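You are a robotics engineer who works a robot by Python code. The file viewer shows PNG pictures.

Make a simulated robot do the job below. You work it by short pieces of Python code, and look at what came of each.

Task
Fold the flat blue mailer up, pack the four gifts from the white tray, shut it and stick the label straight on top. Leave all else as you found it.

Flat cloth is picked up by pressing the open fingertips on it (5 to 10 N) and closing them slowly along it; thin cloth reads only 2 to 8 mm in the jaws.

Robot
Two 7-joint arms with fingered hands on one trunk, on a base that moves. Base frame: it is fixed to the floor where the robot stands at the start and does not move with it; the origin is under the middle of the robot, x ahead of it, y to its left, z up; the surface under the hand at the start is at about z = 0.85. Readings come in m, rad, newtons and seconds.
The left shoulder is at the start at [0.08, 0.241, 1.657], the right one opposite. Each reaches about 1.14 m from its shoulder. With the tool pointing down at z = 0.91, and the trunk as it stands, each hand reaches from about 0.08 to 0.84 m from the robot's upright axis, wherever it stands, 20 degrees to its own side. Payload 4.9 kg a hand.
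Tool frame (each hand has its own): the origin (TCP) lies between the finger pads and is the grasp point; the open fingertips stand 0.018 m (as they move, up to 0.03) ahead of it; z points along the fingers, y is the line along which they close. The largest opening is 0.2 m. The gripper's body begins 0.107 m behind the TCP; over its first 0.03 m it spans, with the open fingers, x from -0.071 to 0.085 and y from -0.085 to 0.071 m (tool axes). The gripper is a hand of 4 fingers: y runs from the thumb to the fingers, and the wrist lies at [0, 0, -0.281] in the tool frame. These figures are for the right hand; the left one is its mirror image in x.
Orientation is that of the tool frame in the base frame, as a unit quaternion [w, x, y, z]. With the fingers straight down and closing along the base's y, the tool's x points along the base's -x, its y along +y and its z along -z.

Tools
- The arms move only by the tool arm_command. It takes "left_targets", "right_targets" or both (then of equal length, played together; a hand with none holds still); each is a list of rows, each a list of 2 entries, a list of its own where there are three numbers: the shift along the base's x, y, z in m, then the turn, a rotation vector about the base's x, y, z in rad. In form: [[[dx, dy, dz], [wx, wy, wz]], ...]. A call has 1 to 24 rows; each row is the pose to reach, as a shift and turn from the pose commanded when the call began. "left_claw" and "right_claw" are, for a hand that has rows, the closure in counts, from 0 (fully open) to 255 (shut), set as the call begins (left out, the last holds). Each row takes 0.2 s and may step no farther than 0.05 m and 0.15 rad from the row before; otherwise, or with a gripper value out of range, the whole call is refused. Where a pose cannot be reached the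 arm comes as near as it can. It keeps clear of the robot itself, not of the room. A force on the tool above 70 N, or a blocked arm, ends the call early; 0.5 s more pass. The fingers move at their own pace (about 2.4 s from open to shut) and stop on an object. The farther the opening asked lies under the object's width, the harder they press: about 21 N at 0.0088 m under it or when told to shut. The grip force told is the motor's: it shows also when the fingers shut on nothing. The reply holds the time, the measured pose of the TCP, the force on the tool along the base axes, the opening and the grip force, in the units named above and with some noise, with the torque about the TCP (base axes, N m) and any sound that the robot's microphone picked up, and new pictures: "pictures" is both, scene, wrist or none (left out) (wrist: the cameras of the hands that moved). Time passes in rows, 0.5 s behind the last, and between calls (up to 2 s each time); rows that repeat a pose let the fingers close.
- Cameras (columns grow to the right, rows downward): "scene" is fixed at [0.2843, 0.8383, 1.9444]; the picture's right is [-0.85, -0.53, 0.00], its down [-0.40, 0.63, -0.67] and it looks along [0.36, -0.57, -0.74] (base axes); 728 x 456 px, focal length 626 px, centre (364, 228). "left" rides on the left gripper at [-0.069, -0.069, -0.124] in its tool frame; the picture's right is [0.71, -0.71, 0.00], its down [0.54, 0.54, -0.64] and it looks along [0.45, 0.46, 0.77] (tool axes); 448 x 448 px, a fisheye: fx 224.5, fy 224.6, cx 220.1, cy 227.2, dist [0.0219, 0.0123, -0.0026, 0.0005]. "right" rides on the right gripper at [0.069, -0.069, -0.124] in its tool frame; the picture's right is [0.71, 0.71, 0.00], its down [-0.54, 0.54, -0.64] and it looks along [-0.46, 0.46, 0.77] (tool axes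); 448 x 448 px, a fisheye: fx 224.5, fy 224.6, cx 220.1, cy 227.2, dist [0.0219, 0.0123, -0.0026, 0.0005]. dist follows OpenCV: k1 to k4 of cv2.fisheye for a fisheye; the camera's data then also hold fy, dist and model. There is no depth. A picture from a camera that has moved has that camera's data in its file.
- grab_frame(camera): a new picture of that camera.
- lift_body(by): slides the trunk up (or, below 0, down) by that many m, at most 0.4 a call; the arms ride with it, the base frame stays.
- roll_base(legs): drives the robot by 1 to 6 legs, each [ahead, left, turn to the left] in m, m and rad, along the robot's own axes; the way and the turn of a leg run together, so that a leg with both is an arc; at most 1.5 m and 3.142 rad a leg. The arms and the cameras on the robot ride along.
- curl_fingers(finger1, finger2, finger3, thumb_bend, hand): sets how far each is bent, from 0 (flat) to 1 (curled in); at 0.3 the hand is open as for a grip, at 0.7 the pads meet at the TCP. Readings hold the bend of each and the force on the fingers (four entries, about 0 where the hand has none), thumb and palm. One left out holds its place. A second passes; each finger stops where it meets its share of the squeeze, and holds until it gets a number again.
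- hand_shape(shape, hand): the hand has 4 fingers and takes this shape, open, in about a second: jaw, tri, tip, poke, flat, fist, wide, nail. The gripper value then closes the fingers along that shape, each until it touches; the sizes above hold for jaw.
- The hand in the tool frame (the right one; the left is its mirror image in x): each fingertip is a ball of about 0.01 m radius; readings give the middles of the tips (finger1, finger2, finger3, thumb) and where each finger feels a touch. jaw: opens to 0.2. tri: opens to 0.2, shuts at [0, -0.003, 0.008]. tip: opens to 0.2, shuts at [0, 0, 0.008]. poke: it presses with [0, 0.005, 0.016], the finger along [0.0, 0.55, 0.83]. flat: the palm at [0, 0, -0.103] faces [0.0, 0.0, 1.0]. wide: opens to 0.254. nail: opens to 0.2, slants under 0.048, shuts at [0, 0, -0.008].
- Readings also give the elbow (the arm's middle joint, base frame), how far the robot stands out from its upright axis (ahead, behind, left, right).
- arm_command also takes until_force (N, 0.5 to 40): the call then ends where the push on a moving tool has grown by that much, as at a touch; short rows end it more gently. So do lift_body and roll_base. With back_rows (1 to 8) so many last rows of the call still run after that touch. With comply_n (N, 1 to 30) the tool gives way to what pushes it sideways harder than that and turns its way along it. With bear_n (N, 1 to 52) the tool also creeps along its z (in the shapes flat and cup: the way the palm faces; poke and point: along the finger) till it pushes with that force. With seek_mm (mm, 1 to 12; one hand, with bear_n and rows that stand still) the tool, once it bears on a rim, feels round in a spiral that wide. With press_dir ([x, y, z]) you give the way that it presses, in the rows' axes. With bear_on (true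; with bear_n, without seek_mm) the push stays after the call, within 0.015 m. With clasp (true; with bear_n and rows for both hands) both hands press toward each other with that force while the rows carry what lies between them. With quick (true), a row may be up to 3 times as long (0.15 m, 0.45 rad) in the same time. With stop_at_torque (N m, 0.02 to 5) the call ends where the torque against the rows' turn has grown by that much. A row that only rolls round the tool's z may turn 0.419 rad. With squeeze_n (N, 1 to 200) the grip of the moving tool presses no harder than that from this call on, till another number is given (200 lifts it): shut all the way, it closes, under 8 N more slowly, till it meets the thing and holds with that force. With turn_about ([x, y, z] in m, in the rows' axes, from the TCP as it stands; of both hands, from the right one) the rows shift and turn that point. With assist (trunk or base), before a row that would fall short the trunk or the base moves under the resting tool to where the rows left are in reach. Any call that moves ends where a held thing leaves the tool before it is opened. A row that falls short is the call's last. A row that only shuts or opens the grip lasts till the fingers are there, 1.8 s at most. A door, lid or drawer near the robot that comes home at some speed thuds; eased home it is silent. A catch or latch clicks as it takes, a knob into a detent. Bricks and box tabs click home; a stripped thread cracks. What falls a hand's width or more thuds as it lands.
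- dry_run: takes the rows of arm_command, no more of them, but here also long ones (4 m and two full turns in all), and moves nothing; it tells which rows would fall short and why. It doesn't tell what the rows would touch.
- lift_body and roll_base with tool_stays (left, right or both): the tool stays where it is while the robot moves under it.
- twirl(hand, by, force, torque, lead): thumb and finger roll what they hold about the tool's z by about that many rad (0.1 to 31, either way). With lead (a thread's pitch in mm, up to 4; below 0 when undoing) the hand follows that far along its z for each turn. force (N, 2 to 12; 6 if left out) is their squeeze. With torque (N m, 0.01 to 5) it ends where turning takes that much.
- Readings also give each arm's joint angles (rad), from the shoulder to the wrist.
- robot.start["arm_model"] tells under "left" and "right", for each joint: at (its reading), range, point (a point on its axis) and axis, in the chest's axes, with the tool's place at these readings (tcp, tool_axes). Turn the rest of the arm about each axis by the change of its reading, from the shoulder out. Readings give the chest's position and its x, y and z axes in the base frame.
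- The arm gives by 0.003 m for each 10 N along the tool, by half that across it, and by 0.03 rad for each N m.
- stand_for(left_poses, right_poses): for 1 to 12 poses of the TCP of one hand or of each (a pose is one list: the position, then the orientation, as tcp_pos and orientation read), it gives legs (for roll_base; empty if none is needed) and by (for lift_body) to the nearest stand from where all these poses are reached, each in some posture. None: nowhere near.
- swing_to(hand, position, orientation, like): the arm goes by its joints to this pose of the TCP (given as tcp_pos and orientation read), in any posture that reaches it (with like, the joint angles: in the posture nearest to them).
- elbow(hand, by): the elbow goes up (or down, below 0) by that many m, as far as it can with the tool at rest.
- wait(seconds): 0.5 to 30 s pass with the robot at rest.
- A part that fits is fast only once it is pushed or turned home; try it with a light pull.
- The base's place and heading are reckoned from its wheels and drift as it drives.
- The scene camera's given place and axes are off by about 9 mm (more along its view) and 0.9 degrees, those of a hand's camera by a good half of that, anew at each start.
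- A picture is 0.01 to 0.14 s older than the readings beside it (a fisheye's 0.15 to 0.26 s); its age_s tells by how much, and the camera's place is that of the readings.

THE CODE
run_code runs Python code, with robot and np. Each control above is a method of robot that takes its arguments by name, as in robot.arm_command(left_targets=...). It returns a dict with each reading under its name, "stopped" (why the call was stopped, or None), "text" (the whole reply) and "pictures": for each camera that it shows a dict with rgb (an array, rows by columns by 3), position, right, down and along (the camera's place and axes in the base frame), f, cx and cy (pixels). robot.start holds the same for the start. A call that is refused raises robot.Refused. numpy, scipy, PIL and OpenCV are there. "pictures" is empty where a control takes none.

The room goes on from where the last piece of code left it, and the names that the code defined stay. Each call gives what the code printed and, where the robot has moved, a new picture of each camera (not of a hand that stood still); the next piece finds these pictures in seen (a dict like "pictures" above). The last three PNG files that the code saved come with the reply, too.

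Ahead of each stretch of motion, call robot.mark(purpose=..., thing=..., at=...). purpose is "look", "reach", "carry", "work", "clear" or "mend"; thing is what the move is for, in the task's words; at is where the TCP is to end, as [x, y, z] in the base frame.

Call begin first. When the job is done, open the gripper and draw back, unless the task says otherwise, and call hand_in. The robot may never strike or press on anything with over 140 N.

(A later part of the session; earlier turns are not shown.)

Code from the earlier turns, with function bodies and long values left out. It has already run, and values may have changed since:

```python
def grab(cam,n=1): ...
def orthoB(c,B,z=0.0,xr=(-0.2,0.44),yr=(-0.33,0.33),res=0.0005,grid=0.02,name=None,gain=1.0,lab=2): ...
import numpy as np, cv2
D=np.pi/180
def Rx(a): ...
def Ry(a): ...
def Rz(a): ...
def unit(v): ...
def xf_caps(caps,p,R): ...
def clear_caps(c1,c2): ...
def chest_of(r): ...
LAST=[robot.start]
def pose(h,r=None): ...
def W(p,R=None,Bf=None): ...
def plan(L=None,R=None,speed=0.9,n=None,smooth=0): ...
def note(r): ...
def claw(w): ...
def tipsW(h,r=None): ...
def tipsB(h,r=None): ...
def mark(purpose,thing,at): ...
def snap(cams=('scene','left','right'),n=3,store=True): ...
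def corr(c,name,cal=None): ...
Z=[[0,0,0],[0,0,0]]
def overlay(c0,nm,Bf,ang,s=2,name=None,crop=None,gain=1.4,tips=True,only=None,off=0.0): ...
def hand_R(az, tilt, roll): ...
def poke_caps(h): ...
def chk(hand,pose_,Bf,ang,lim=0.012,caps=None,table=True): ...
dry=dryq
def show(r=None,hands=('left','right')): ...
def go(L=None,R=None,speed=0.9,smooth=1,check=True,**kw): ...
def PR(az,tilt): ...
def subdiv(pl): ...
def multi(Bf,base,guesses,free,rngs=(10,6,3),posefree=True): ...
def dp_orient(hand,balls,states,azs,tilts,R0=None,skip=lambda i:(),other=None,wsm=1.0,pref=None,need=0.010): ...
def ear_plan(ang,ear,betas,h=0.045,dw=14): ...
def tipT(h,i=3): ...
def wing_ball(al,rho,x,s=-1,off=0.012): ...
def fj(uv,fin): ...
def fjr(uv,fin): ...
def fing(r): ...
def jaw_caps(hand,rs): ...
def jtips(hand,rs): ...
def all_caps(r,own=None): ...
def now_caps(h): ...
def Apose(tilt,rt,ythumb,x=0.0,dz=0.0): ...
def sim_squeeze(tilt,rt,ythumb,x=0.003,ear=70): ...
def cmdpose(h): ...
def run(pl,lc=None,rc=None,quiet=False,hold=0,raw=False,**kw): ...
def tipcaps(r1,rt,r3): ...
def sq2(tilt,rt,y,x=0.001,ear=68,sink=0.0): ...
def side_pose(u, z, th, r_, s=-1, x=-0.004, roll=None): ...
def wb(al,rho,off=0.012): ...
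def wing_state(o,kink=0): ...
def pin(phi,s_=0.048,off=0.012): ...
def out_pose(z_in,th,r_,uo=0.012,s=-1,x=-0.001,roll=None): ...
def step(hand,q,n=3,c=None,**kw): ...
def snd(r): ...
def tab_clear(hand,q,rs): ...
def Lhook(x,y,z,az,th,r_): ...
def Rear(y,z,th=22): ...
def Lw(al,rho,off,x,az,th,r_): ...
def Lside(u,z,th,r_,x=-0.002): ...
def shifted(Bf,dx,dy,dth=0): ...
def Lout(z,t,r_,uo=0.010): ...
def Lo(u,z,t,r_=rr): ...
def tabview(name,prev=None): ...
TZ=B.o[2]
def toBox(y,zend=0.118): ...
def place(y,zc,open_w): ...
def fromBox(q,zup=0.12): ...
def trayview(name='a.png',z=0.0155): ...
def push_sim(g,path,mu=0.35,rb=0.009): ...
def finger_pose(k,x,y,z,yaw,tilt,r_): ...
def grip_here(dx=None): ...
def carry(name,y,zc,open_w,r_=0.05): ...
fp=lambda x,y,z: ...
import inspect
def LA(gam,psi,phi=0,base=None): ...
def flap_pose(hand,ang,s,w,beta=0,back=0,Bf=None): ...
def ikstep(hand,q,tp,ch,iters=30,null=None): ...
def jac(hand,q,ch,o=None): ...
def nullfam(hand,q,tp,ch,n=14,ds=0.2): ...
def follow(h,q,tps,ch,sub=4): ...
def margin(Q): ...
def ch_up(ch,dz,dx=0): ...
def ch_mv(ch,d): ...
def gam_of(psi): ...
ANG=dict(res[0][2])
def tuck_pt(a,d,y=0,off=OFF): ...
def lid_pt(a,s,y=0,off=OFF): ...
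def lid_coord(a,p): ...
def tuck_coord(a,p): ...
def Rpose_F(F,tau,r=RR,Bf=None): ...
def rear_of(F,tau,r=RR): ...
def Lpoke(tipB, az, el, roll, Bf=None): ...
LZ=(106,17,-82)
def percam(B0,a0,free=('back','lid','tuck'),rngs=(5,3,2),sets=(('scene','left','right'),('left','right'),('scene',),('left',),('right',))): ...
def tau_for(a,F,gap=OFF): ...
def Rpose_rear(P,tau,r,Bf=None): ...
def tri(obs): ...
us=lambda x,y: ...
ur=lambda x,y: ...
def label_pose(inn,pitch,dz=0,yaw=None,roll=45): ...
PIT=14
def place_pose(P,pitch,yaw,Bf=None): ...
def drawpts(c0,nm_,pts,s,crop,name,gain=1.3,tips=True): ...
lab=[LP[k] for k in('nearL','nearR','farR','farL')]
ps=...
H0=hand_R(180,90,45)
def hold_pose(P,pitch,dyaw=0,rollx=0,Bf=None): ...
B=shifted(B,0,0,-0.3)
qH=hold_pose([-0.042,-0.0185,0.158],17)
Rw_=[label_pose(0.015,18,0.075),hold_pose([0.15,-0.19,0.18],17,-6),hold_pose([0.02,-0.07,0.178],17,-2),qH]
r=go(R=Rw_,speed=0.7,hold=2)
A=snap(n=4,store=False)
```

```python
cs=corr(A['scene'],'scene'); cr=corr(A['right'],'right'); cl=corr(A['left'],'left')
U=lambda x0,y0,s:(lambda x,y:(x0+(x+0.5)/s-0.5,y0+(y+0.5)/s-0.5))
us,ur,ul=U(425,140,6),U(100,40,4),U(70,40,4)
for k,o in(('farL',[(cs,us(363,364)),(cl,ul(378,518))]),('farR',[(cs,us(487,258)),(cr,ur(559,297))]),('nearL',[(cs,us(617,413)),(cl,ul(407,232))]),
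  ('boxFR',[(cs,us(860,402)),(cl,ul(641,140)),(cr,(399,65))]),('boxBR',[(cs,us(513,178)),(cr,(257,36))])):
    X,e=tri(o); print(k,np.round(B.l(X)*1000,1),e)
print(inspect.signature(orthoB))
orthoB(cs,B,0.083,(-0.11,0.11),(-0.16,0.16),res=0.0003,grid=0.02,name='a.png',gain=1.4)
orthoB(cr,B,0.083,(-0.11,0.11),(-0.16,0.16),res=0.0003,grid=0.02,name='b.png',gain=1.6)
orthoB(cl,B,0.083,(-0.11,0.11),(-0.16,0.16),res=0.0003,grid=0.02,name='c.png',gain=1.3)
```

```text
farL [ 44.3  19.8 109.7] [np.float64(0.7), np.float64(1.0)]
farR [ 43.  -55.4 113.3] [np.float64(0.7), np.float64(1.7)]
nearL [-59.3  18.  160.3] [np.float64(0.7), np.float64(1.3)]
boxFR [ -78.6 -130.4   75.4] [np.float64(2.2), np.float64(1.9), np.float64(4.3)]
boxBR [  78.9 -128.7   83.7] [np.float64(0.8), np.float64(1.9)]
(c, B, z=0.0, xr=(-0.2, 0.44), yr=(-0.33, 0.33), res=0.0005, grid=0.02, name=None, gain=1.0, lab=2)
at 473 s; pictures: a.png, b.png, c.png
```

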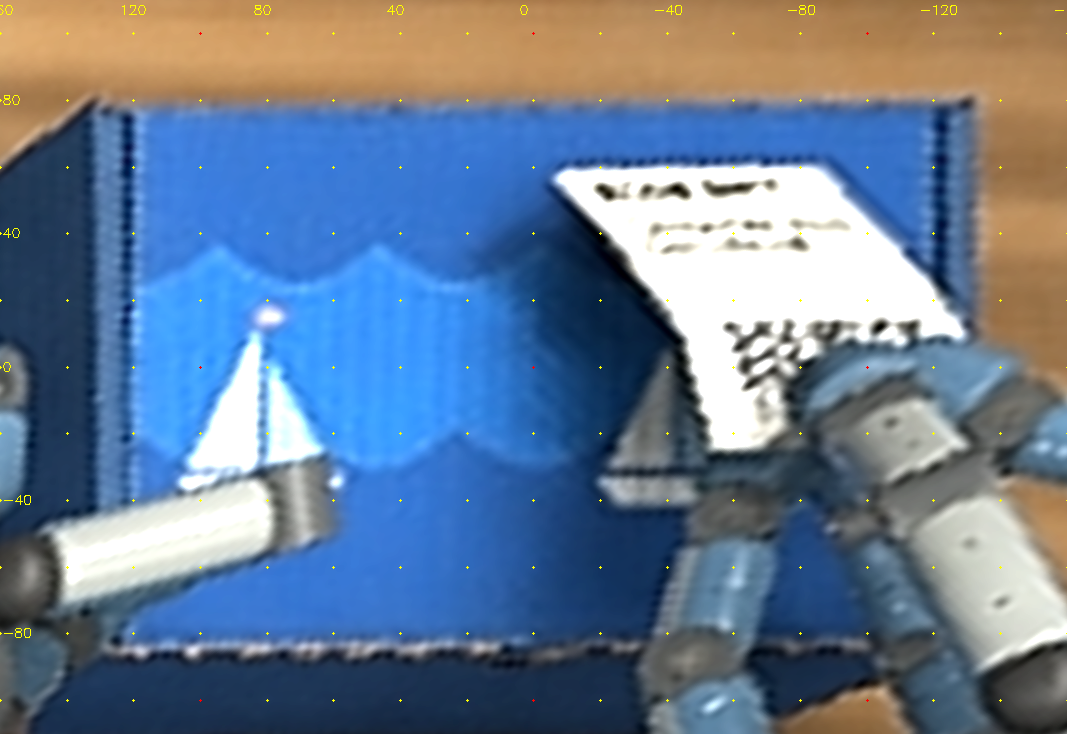

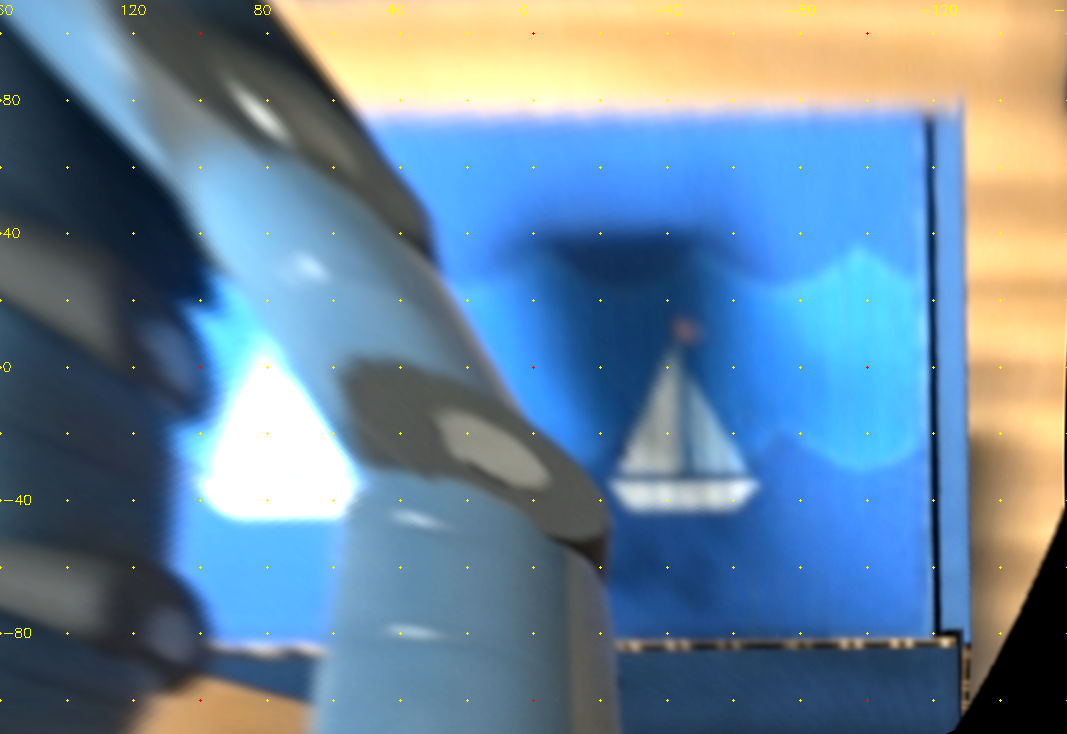

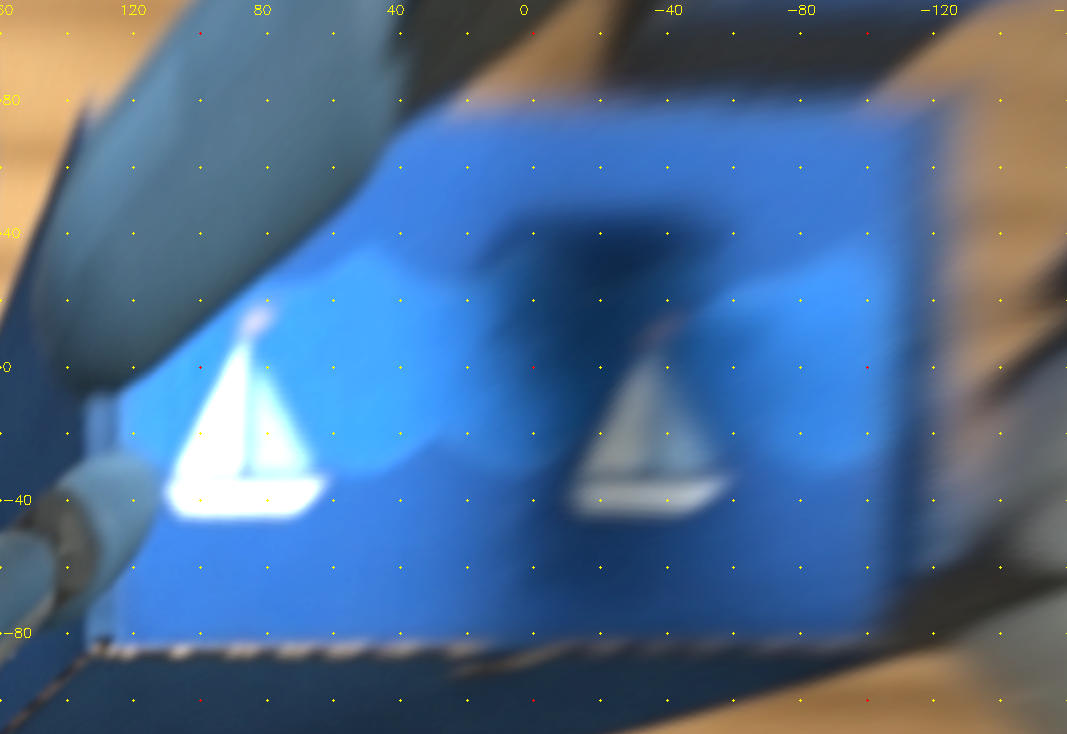

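```python
B=shifted(B,0,0.0005,0.5)
p0,R0=pose('right'); P0=p0+R0@np.array([0,0,0.008])
def rel_pose(dx,dz,dp):
    Q=B.R@Ry(dp)@B.R.T; Rn=Q@R0; return (P0+B.R@np.array([dx,0,dz])-Rn@np.array([0,0,0.008]),Rn)
ps=[rel_pose(*v) for v in((0.005,-0.008,0),(0.0095,-0.017,0),(0.0115,-0.025,0),(0.0105,-0.031,1),(0.008,-0.037,4),(0.0058,-0.042,7),(0.004,-0.046,10),(0.003,-0.0495,12))]
print(np.round(B.l(ps[-1][0]+ps[-1][1]@[0,0,0.008])*1000,1),chk('right',ps[-1],B,ANG,caps=jaw_caps('right',0.0115),lim=0.02))
mark('carry','label',ps[-1][0])
r=run({'right':ps},raw=True,until_force=4,hold=1); snd(r)
A=snap(n=4,store=False)
cs=corr(A['scene'],'scene'); cr=corr(A['right'],'right'); cl=corr(A['left'],'left')
orthoB(cs,B,0.083,(-0.11,0.11),(-0.16,0.16),res=0.0003,grid=0.02,name='a.png',gain=1.3)
overlay(A['right'],'right',B,None,s=4,crop=(100,40,340,280),name='b.png',tips=False)
overlay(A['left'],'left',B,None,s=4,crop=(70,40,310,300),name='c.png',tips=False)
```

```text
[-42.9 -19.2 108. ] {'front': (4.9, 1), 'lid': (5.5, 1), 'tuck': (6.0, 1)}
t 476.1  ['stops so far: 1, the hardest at 82 N']
  right p [-47.4 -20.4 111.8] z [ 0.87  0.13 -0.48] F [0.3 0.3 0.2] w 0.0027 ff [20.1, 19.6, 17.1, 0.0, 15.6, 0.0] q [-0.18 -0.24 -0.29  1.61 -1.02 -0.59 -1.15]
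    touch [[0.0053, 0.0001, 0.0081], [-0.0002, 0.0064, 0.0074], [-0.0054, 0.0009, 0.0085], [0.0004, -0.0047, 0.0084]]
at 476 s; pictures: scene, right, a.png, b.png, c.png
```

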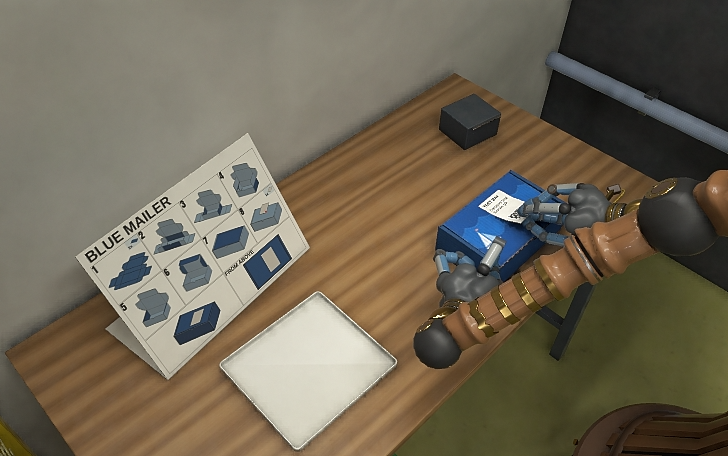

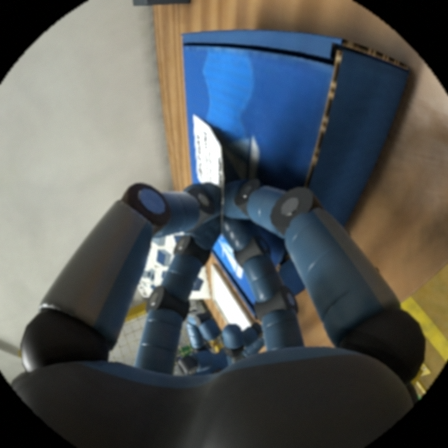

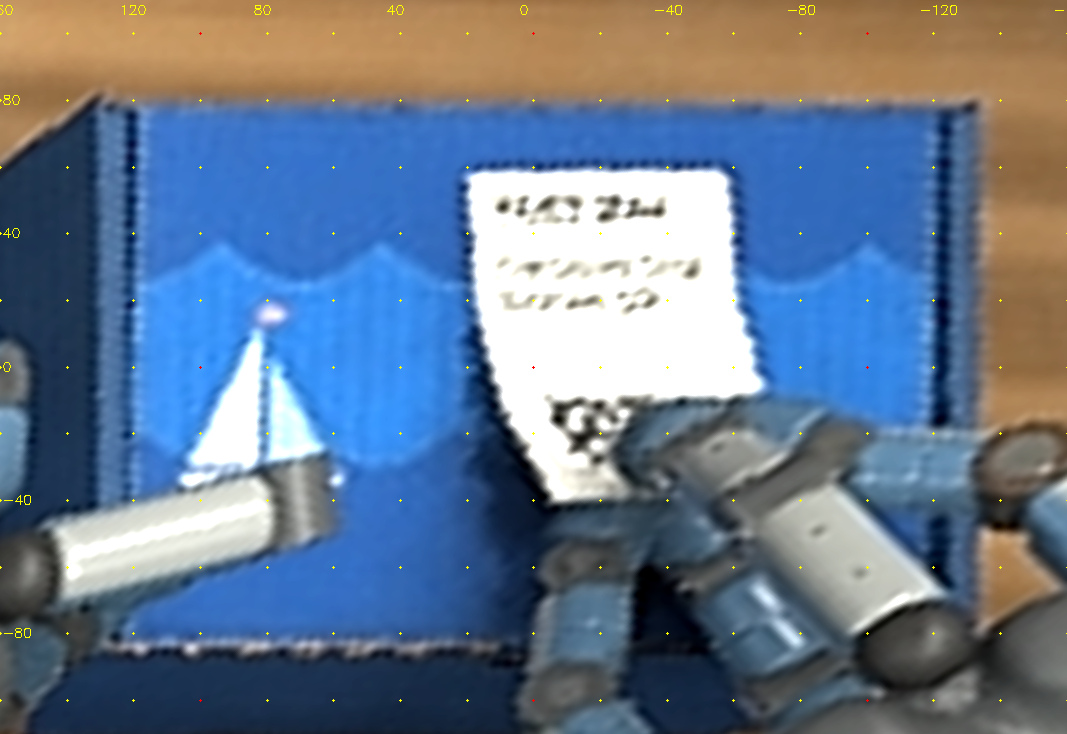

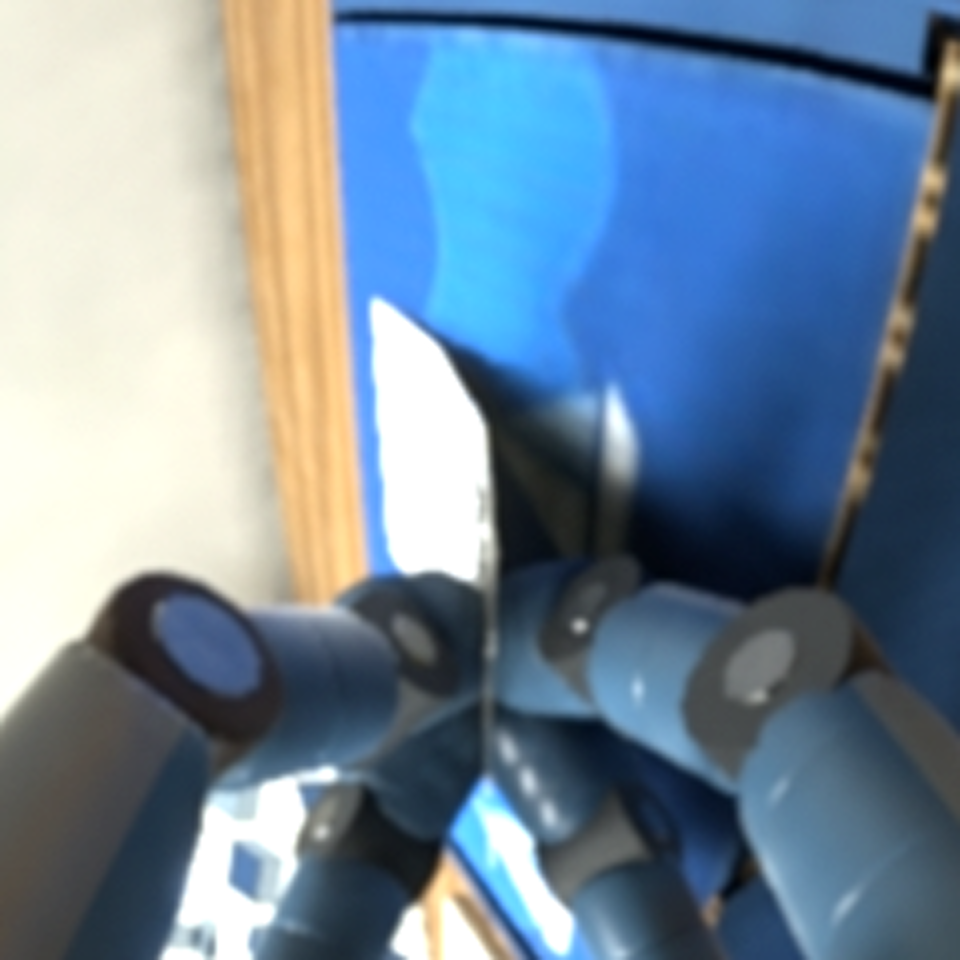

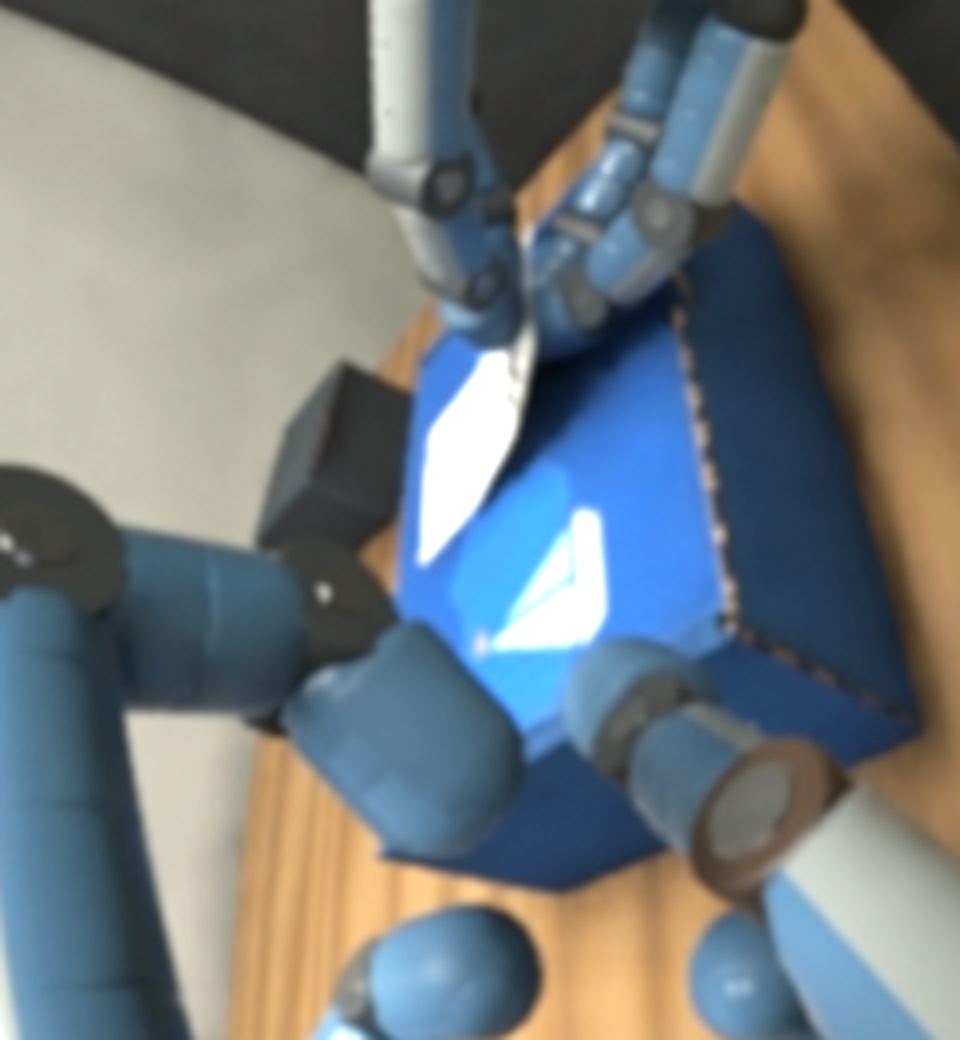

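```python
ANG.update(back=92,lid=88)
r=LAST[0]; ch=chest_of(r); Rc=xf_caps(jaw_caps('right',0.02),*pose('right')); q0=np.array(r['left_joint angles'])
T1=np.array([0.044,-0.0195,0.0925])
for az,el,roll in((100,55,-45),(100,60,-60),(90,55,-30),(80,55,-45),(110,65,-80),(100,68,-82),(85,50,-20),(100,62,-70)):
    q=Lpoke(T1,az,el,roll); Rb=B.R.T@q[1]; fd=Rb@unit(np.array([0,0.5,0.86]))
    caps=poke_caps('left'); others=[c for i,c in enumerate(caps) if i!=14]
    Q=follow('left',q0,[Lpoke([-0.02,0.12,0.16],*(np.array(LZ)+np.array([az,el,roll]))/2),q,Lpoke([-0.05,-0.0195,0.0925],az,el,roll)],ch)
    print(az,el,roll,'fel',round(np.degrees(np.arcsin(-fd[2]))),chk('left',q,B,ANG,caps=others,lim=0.03).get('lid'),'R',clear_caps(xf_caps(caps,*q),Rc)[0],np.round(Q[1],2))
```

```text
100 55 -45 fel 30 (10.0, 9) R 9.3 [-0.8   0.8   1.44  0.91 -0.26 -1.4  -1.17]
100 60 -60 fel 39 (8.7, 8) R 21.2 [-0.85  0.82  1.47  0.93 -0.37 -1.37 -0.88]
90 55 -30 fel 27 (10.5, 13) R 15.0 [-0.66  0.8   1.26  0.73 -0.25 -1.43 -1.51]
80 55 -45 fel 30 (11.2, 13) R 24.0 [-0.5   0.88  1.2   0.46 -0.36 -1.39 -1.34]
110 65 -80 fel 48 (12.6, 8) R 24.0 [-0.96  0.88  1.62  1.04 -0.52 -1.27 -0.4 ]
100 68 -82 fel 51 (15.7, 13) R 30.9 [-0.9   0.87  1.51  0.95 -0.56 -1.32 -0.43]
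85 50 -20 fel 21 (8.8, 13) R -5.9 [-0.49  0.85  1.18  0.49 -0.22 -1.4  -1.76]
100 62 -70 fel 43 (9.0, 8) R 30.7 [-0.86  0.84  1.5   0.94 -0.43 -1.35 -0.7 ]
at 476 s; pictures: none, as the robot has not moved
```

```python
LP2=(100,68,-82)
mix=lambda t:tuple(np.array(LZ)*(1-t)+np.array(LP2)*t)
Lw_=[Lpoke([-0.05,0.14,0.145],*mix(0.3)),Lpoke([0.015,0.06,0.15],*mix(0.8)),Lpoke([0.044,-0.012,0.122],*LP2),Lpoke([0.044,-0.0195,0.101],*LP2)]
plL=plan(L=Lw_,speed=0.8,smooth=1)
for q_ in plL['left']:
    c=chk('left',q_,B,ANG,lim=0.012); hh=clear_caps(xf_caps(poke_caps('left'),*q_),Rc)[0]
    if c or hh<35: print(np.round(B.l(q_[0])*1000),c,hh)
if dry(plL):
    mark('reach','label',plL['left'][-1][0])
    r=run(plL)
    qe=Lpoke([0.044,-0.0195,0.086],*LP2); mark('work','label',Lpoke(T1,*LP2)[0])
    r=run(plan(L=[qe],n=4),until_force=4); snd(r); print(np.round(tipsB('left')[3]*1000,1))
    if r['stopped']:
        r=note(robot.arm_command(left_targets=[Z]*4,bear_n=9,bear_on=True,press_dir=[0,0,-1])); show(r); snd(r); print(np.round(tipsB('left')[3]*1000,1))
    A=snap(n=3,store=False)
    overlay(A['right'],'right',B,None,s=4,crop=(100,20,340,260),name='b.png',tips=False)
    overlay(A['left'],'left',B,None,s=2,name='c.png',tips=False)
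```

```text
[ 43. -17. 108.] {'lid': (9.2, 14)} 35.3
DRY ['every row is in reach']
t 479.1  ['stops so far: 1, the hardest at 82 N']
  left p [ 42.  -19.1 109.8] z [ 0.07 -0.36 -0.93] F [-0.4  0.5 -0.6] w 0.0 ff [0.1, 0.1, 0.1, 0.1, 0.1, 0.0] q [-0.94  0.87  1.52  1.02 -0.55 -1.35 -0.44]
t 480.3 stopped in row 3 (left hand): the force on the tool changed by as much as was asked; the c ['stops so far: 1, the hardest at 82 N']
  left p [ 41.9 -17.2 102.3] z [ 0.07 -0.36 -0.93] F [-0.4 -1.1  0. ] w 0.0 ff [0.0, 0.1, 0.1, 0.0, 0.1, 0.0] q [-0.92  0.86  1.51  0.99 -0.54 -1.33 -0.44]
[ 42.4 -19.5  94.6]
t 481.6  ['stops so far: 1, the hardest at 82 N']
  left p [ 40.7 -17.  101.2] z [ 0.06 -0.36 -0.93] F [-2.9  0.8  8.1] w 0.0 ff [0.0, 0.0, 0.0, 0.0, 9.3, 0.0] q [-0.92  0.86  1.51  0.98 -0.54 -1.33 -0.44]
    touch [None, None, None, [0.0057, -0.0004, 0.0183]]
  right p [-47.4 -20.4 111.2] z [ 0.87  0.13 -0.48] F [ 1.2 -0.5 -0.5] w 0.0023 ff [19.4, 19.2, 16.3, 0.1, 15.1, 0.1] q [-0.18 -0.23 -0.29  1.6  -1.02 -0.59 -1.15]
    touch [[0.0048, -0.0001, 0.0086], [-0.0001, 0.0051, 0.007], [-0.0047, 0.0017, 0.0082], [0.0012, -0.0049, 0.0082]]
[ 41.8 -19.6  94.9]
at 482 s; pictures: scene, left, b.png, c.png
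```

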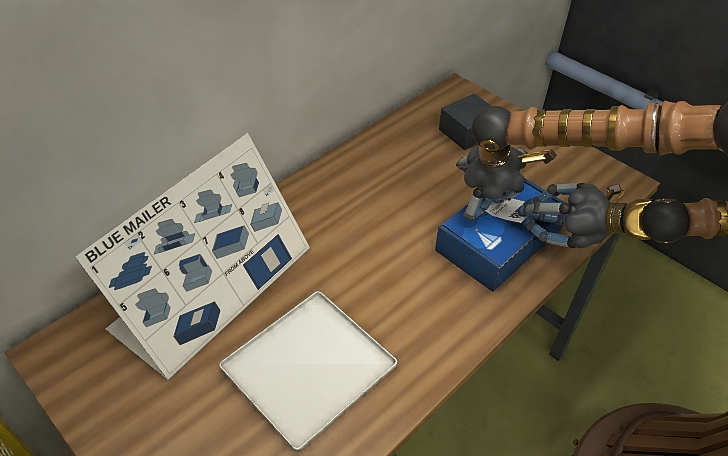

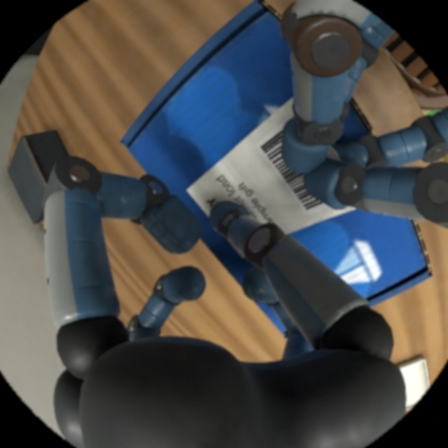

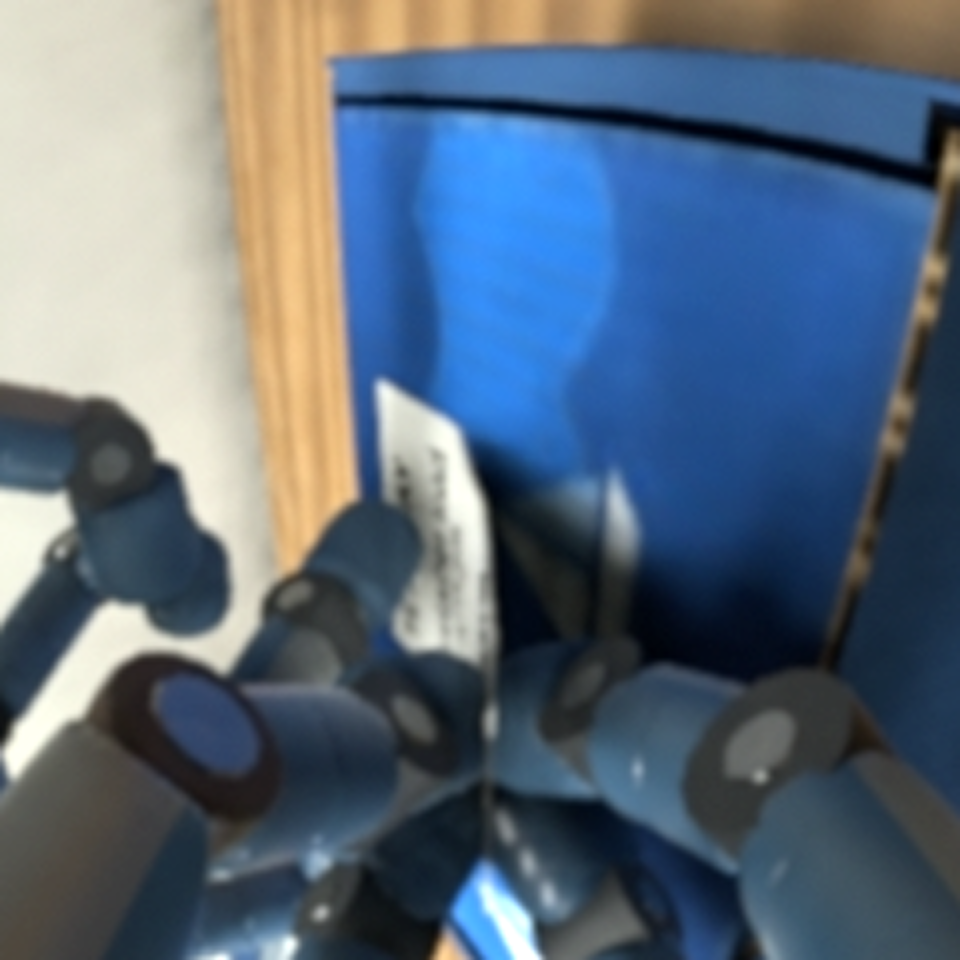

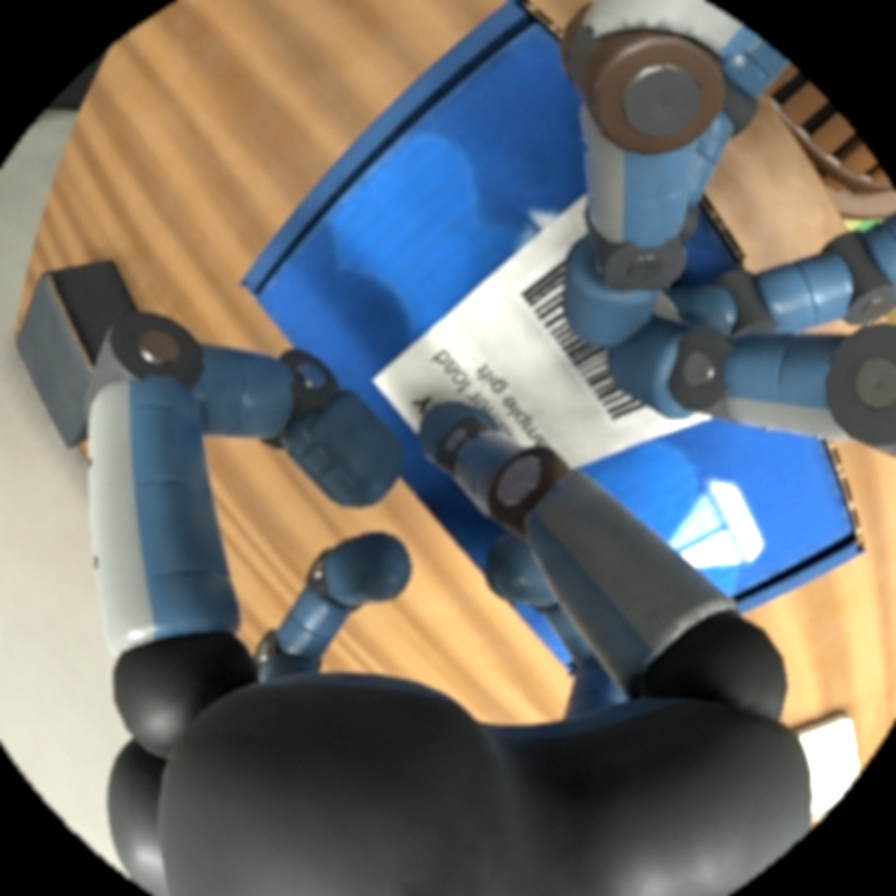

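```python
p0,R0=pose('right')
ds=[(0,0,0),(0,0,0.001),(-0.006,0,0.002),(-0.016,0,0.004),(-0.03,0,0.008),(-0.05,-0.008,0.016),(-0.07,-0.035,0.03),(-0.085,-0.07,0.045),(-0.095,-0.11,0.06),(-0.1,-0.14,0.07)]
ps=[(p0+B.R@np.array(d),R0) for d in ds]
for q_ in ps[:6]: print(chk('right',q_,B,ANG,caps=jaw_caps('right',0.0165),lim=0.006))
if dry({'right':ps}):
    mark('clear','label',ps[-1][0])
    r=go(R=None,L=None) if False else None
    try: r=run({'right':ps},rc=claw(0.013),raw=True)
    except RuntimeError as e: print(e)
    snd(LAST[0]); show(LAST[0],('left',))
    A=snap(n=3,store=False)
    overlay(A['right'],'right',B,None,s=4,crop=(100,60,340,300),name='b.png',tips=False)
    overlay(A['left'],'left',B,None,s=2,name='c.png',tips=False)
    overlay(A['scene'],'scene',B,None,s=6,crop=(425,140,585,300),name='a.png',tips=False)
```

```text
{'front': (1.4, 1), 'lid': (0.3, 1), 'tuck': (1.2, 1)}
{'front': (2.4, 1), 'lid': (1.3, 1), 'tuck': (2.2, 1)}
{'front': (3.1, 1), 'lid': (2.3, 1), 'tuck': (2.9, 1)}
{'front': (4.3, 1), 'lid': (4.5, 1), 'tuck': (4.5, 1)}
{}
{}
DRY ['every row is in reach']
t 485.4  ['stops so far: 1, the hardest at 82 N']
  right p [-146.6 -158.8  179.2] z [ 0.87  0.13 -0.48] F [ 0.3 -0.4  0.7] w 0.0131 ff [0.0, 0.0, 0.1, 0.0, 0.1, 0.0] q [-0.3  -0.62 -0.05  2.03 -0.83 -0.5  -1.35]
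t 485.4  ['stops so far: 1, the hardest at 82 N']
  left p [ 41.5 -17.2 102.1] z [ 0.07 -0.37 -0.93] F [-4.  -2.1  8.4] w 0.0 ff [0.1, 0.0, 0.0, 0.0, 9.6, 0.0] q [-0.92  0.86  1.5   0.98 -0.54 -1.33 -0.44]
    touch [None, None, None, [0.0054, -0.0017, 0.0185]]
at 485 s; pictures: scene, right, b.png, c.png, a.png
```

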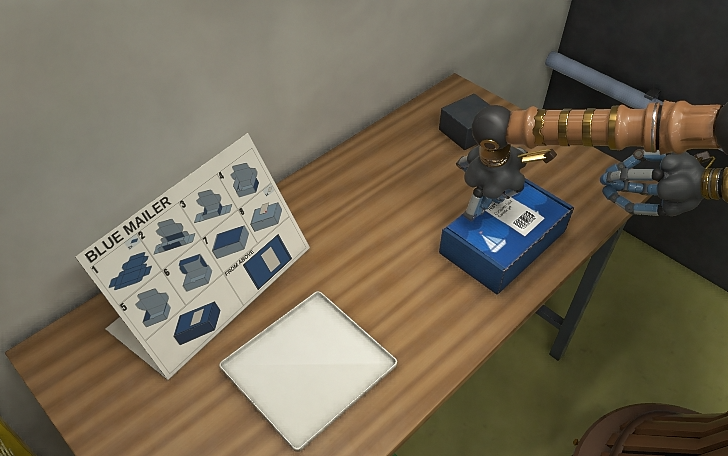

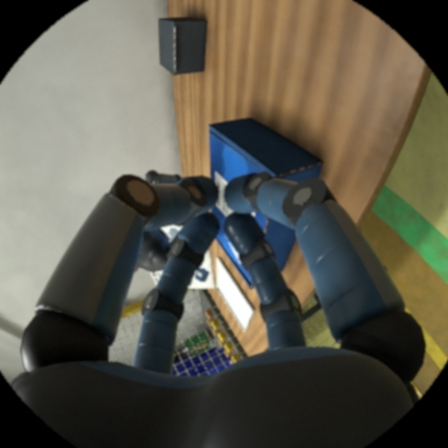

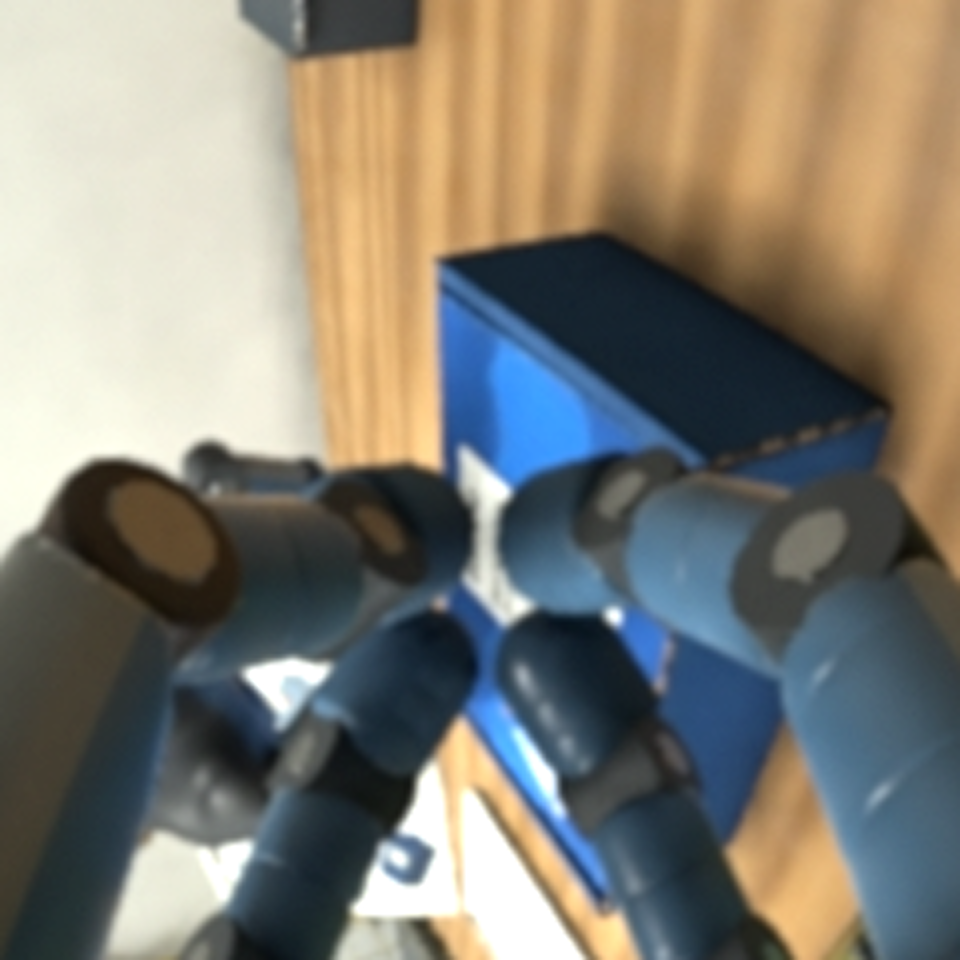

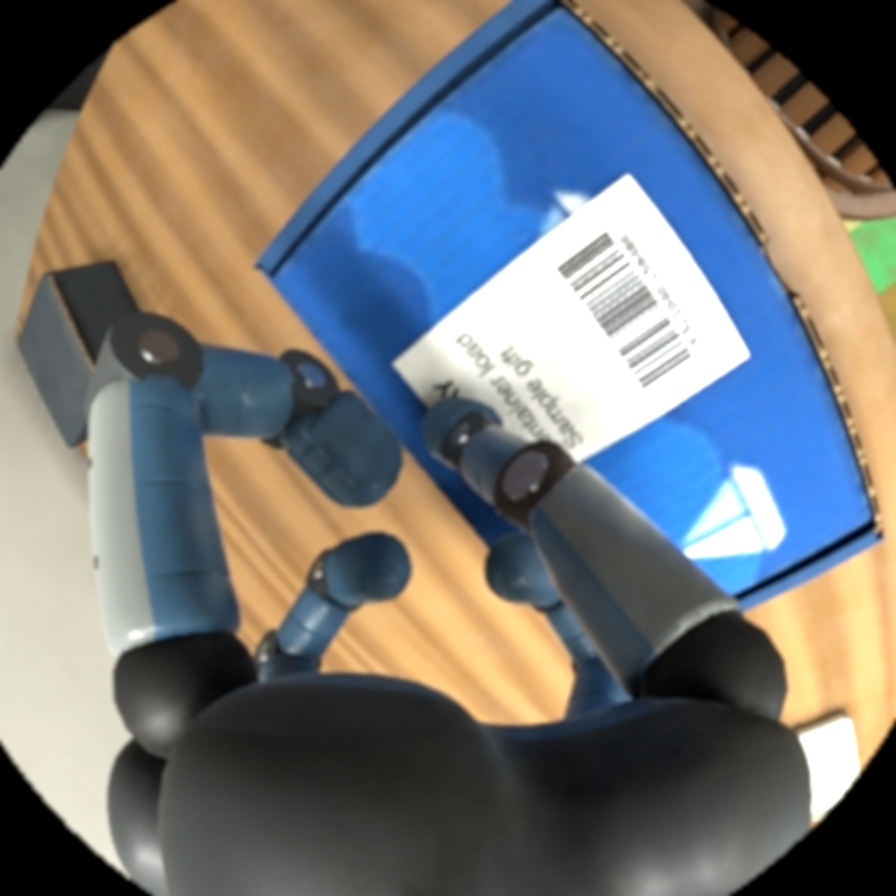

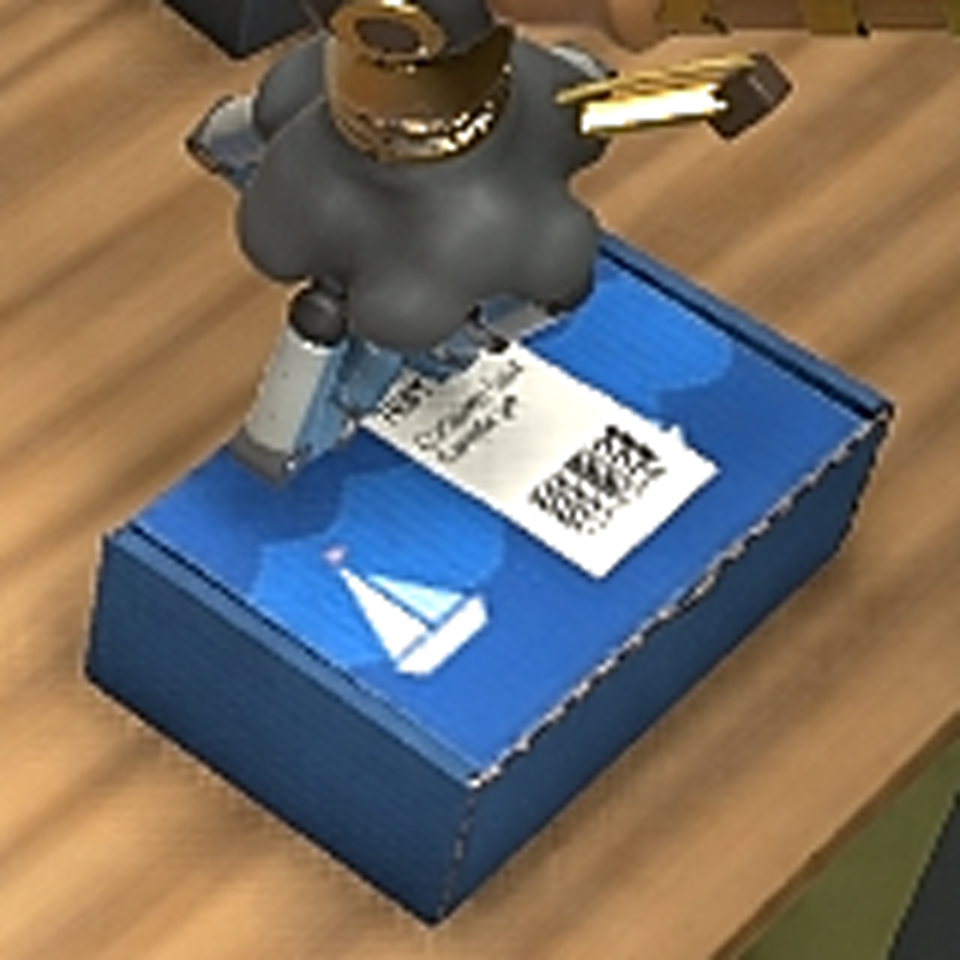

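```python
b_,a_=multi(shifted(B,-0.011,0),ANG,[{},{'back':90,'lid':90}],('back','lid'),rngs=(5,3,2),posefree=True); print(np.round(B.l(b_.o)*1000,1),(b_.th-B.th)/D)
Bn=shifted(B,B.l(b_.o)[0],B.l(b_.o)[1]+0.002,(b_.th-B.th)/D)
cs=corr(A['scene'],'scene'); cl=corr(A['left'],'left')
orthoB(cs,Bn,0.083,(-0.11,0.11),(-0.16,0.16),res=0.0003,grid=0.02,name='a.png',gain=1.3)
orthoB(cl,Bn,0.083,(-0.11,0.11),(-0.16,0.16),res=0.0003,grid=0.02,name='b.png',gain=1.2)
print(np.round(Bn.l(tipsW('left')[3])*1000,1))
```

```text
n 308 [ 523.7 -140.8] -12.7 {'front': 89.0, 'lid': 85.9, 'tuck': 90.0, 'back': 93.3, 'earBR': 90.0, 'earFR': 90.0, 'topR': 90.0, 'inR': 90.0, 'outR': 90.0, 'earBL': 90.0, 'earFL': 90.0, 'dustL': 90.0, 'outL': 90.0, 'inL': 90.0, 'topL': 90.0, 'dustR': 90.0}
[-11.8  -2.1   0. ] -0.47939580922136815
[ 53.7 -19.1  94.3]
at 485 s; pictures: a.png, b.png
```

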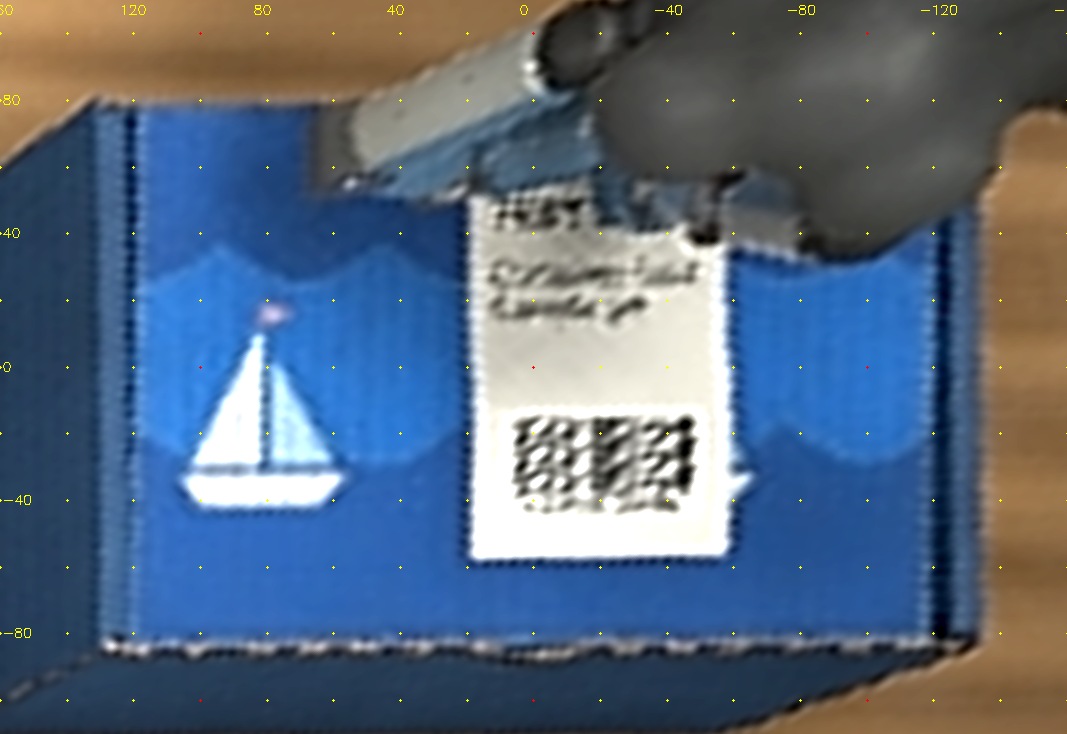

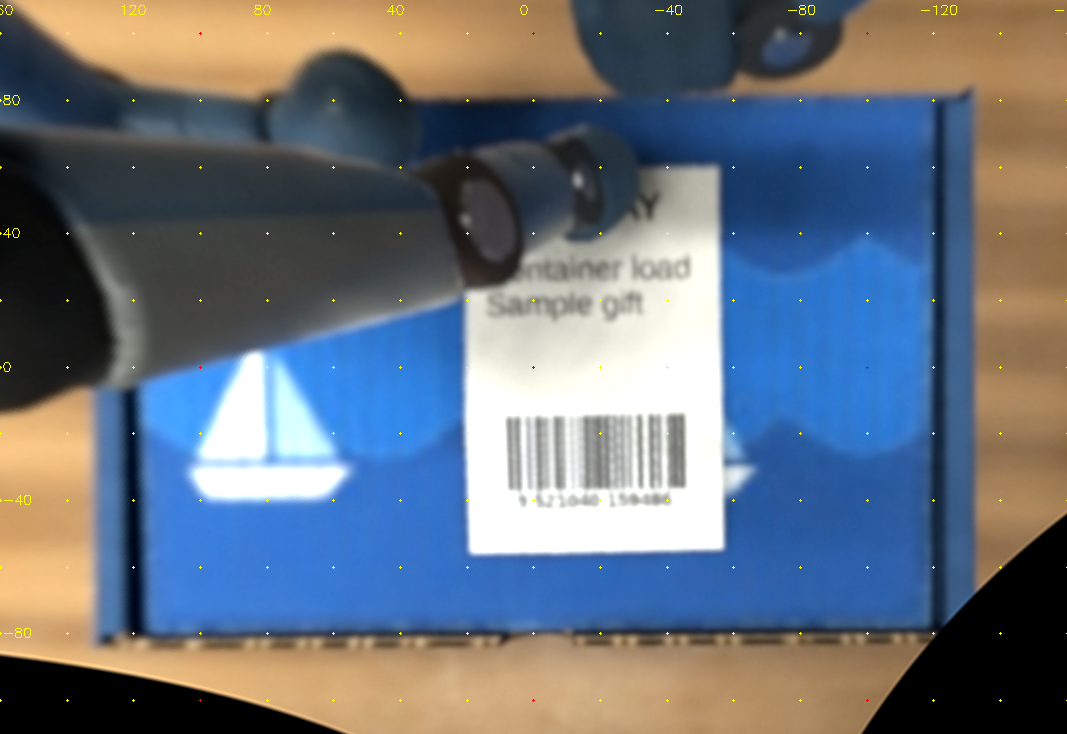

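```python
B=shifted(Bn,0,0,0.3)
ref=grab('scene',3)
d=B.R@np.array([-0.036,0,0]); mark('work','label',pose('left')[0]+d)
rows=[[(d*f).tolist(),[0,0,0]] for f in np.linspace(0,1,6)[1:]]
r=note(robot.arm_command(left_targets=rows,bear_n=7,bear_on=True,press_dir=[0,0,-1])); show(r,('left',)); snd(r); print(np.round(tipsB('left')[3]*1000,1))
A=snap(n=3,store=False)
b_,a_=multi(B,ANG,[{}],('back','lid'),rngs=(6,3,2),posefree=True); print(np.round(B.l(b_.o)*1000,1),(b_.th-B.th)/D)
orthoB(corr(A['left'],'left'),B,0.083,(-0.11,0.11),(-0.16,0.16),res=0.0003,grid=0.02,name='b.png',gain=1.2)
```

```text
t 486.9  ['stops so far: 1, the hardest at 82 N']
  left p [ 19.5 -17.8 100.4] z [ 0.07 -0.37 -0.93] F [ 2.2 -0.2  6.4] w 0.0 ff [0.1, 0.1, 0.0, 0.1, 6.3, 0.0] q [-1.04  0.82  1.56  1.13 -0.48 -1.39 -0.46]
    touch [None, None, None, [0.0064, 0.0025, 0.0165]]
[ 22.8 -19.8  94.8]
n 299 [ 523.7 -142.4] -12.7 {'front': 89.0, 'lid': 87.1, 'tuck': 90.0, 'back': 94.4, 'earBR': 90.0, 'earFR': 90.0, 'topR': 90.0, 'inR': 90.0, 'outR': 90.0, 'earBL': 90.0, 'earFL': 90.0, 'dustL': 90.0, 'outL': 90.0, 'inL': 90.0, 'topL': 90.0, 'dustR': 90.0}
[ 0.3 -3.5  0. ] -0.3692977529607998
at 487 s; pictures: scene, left, b.png
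```

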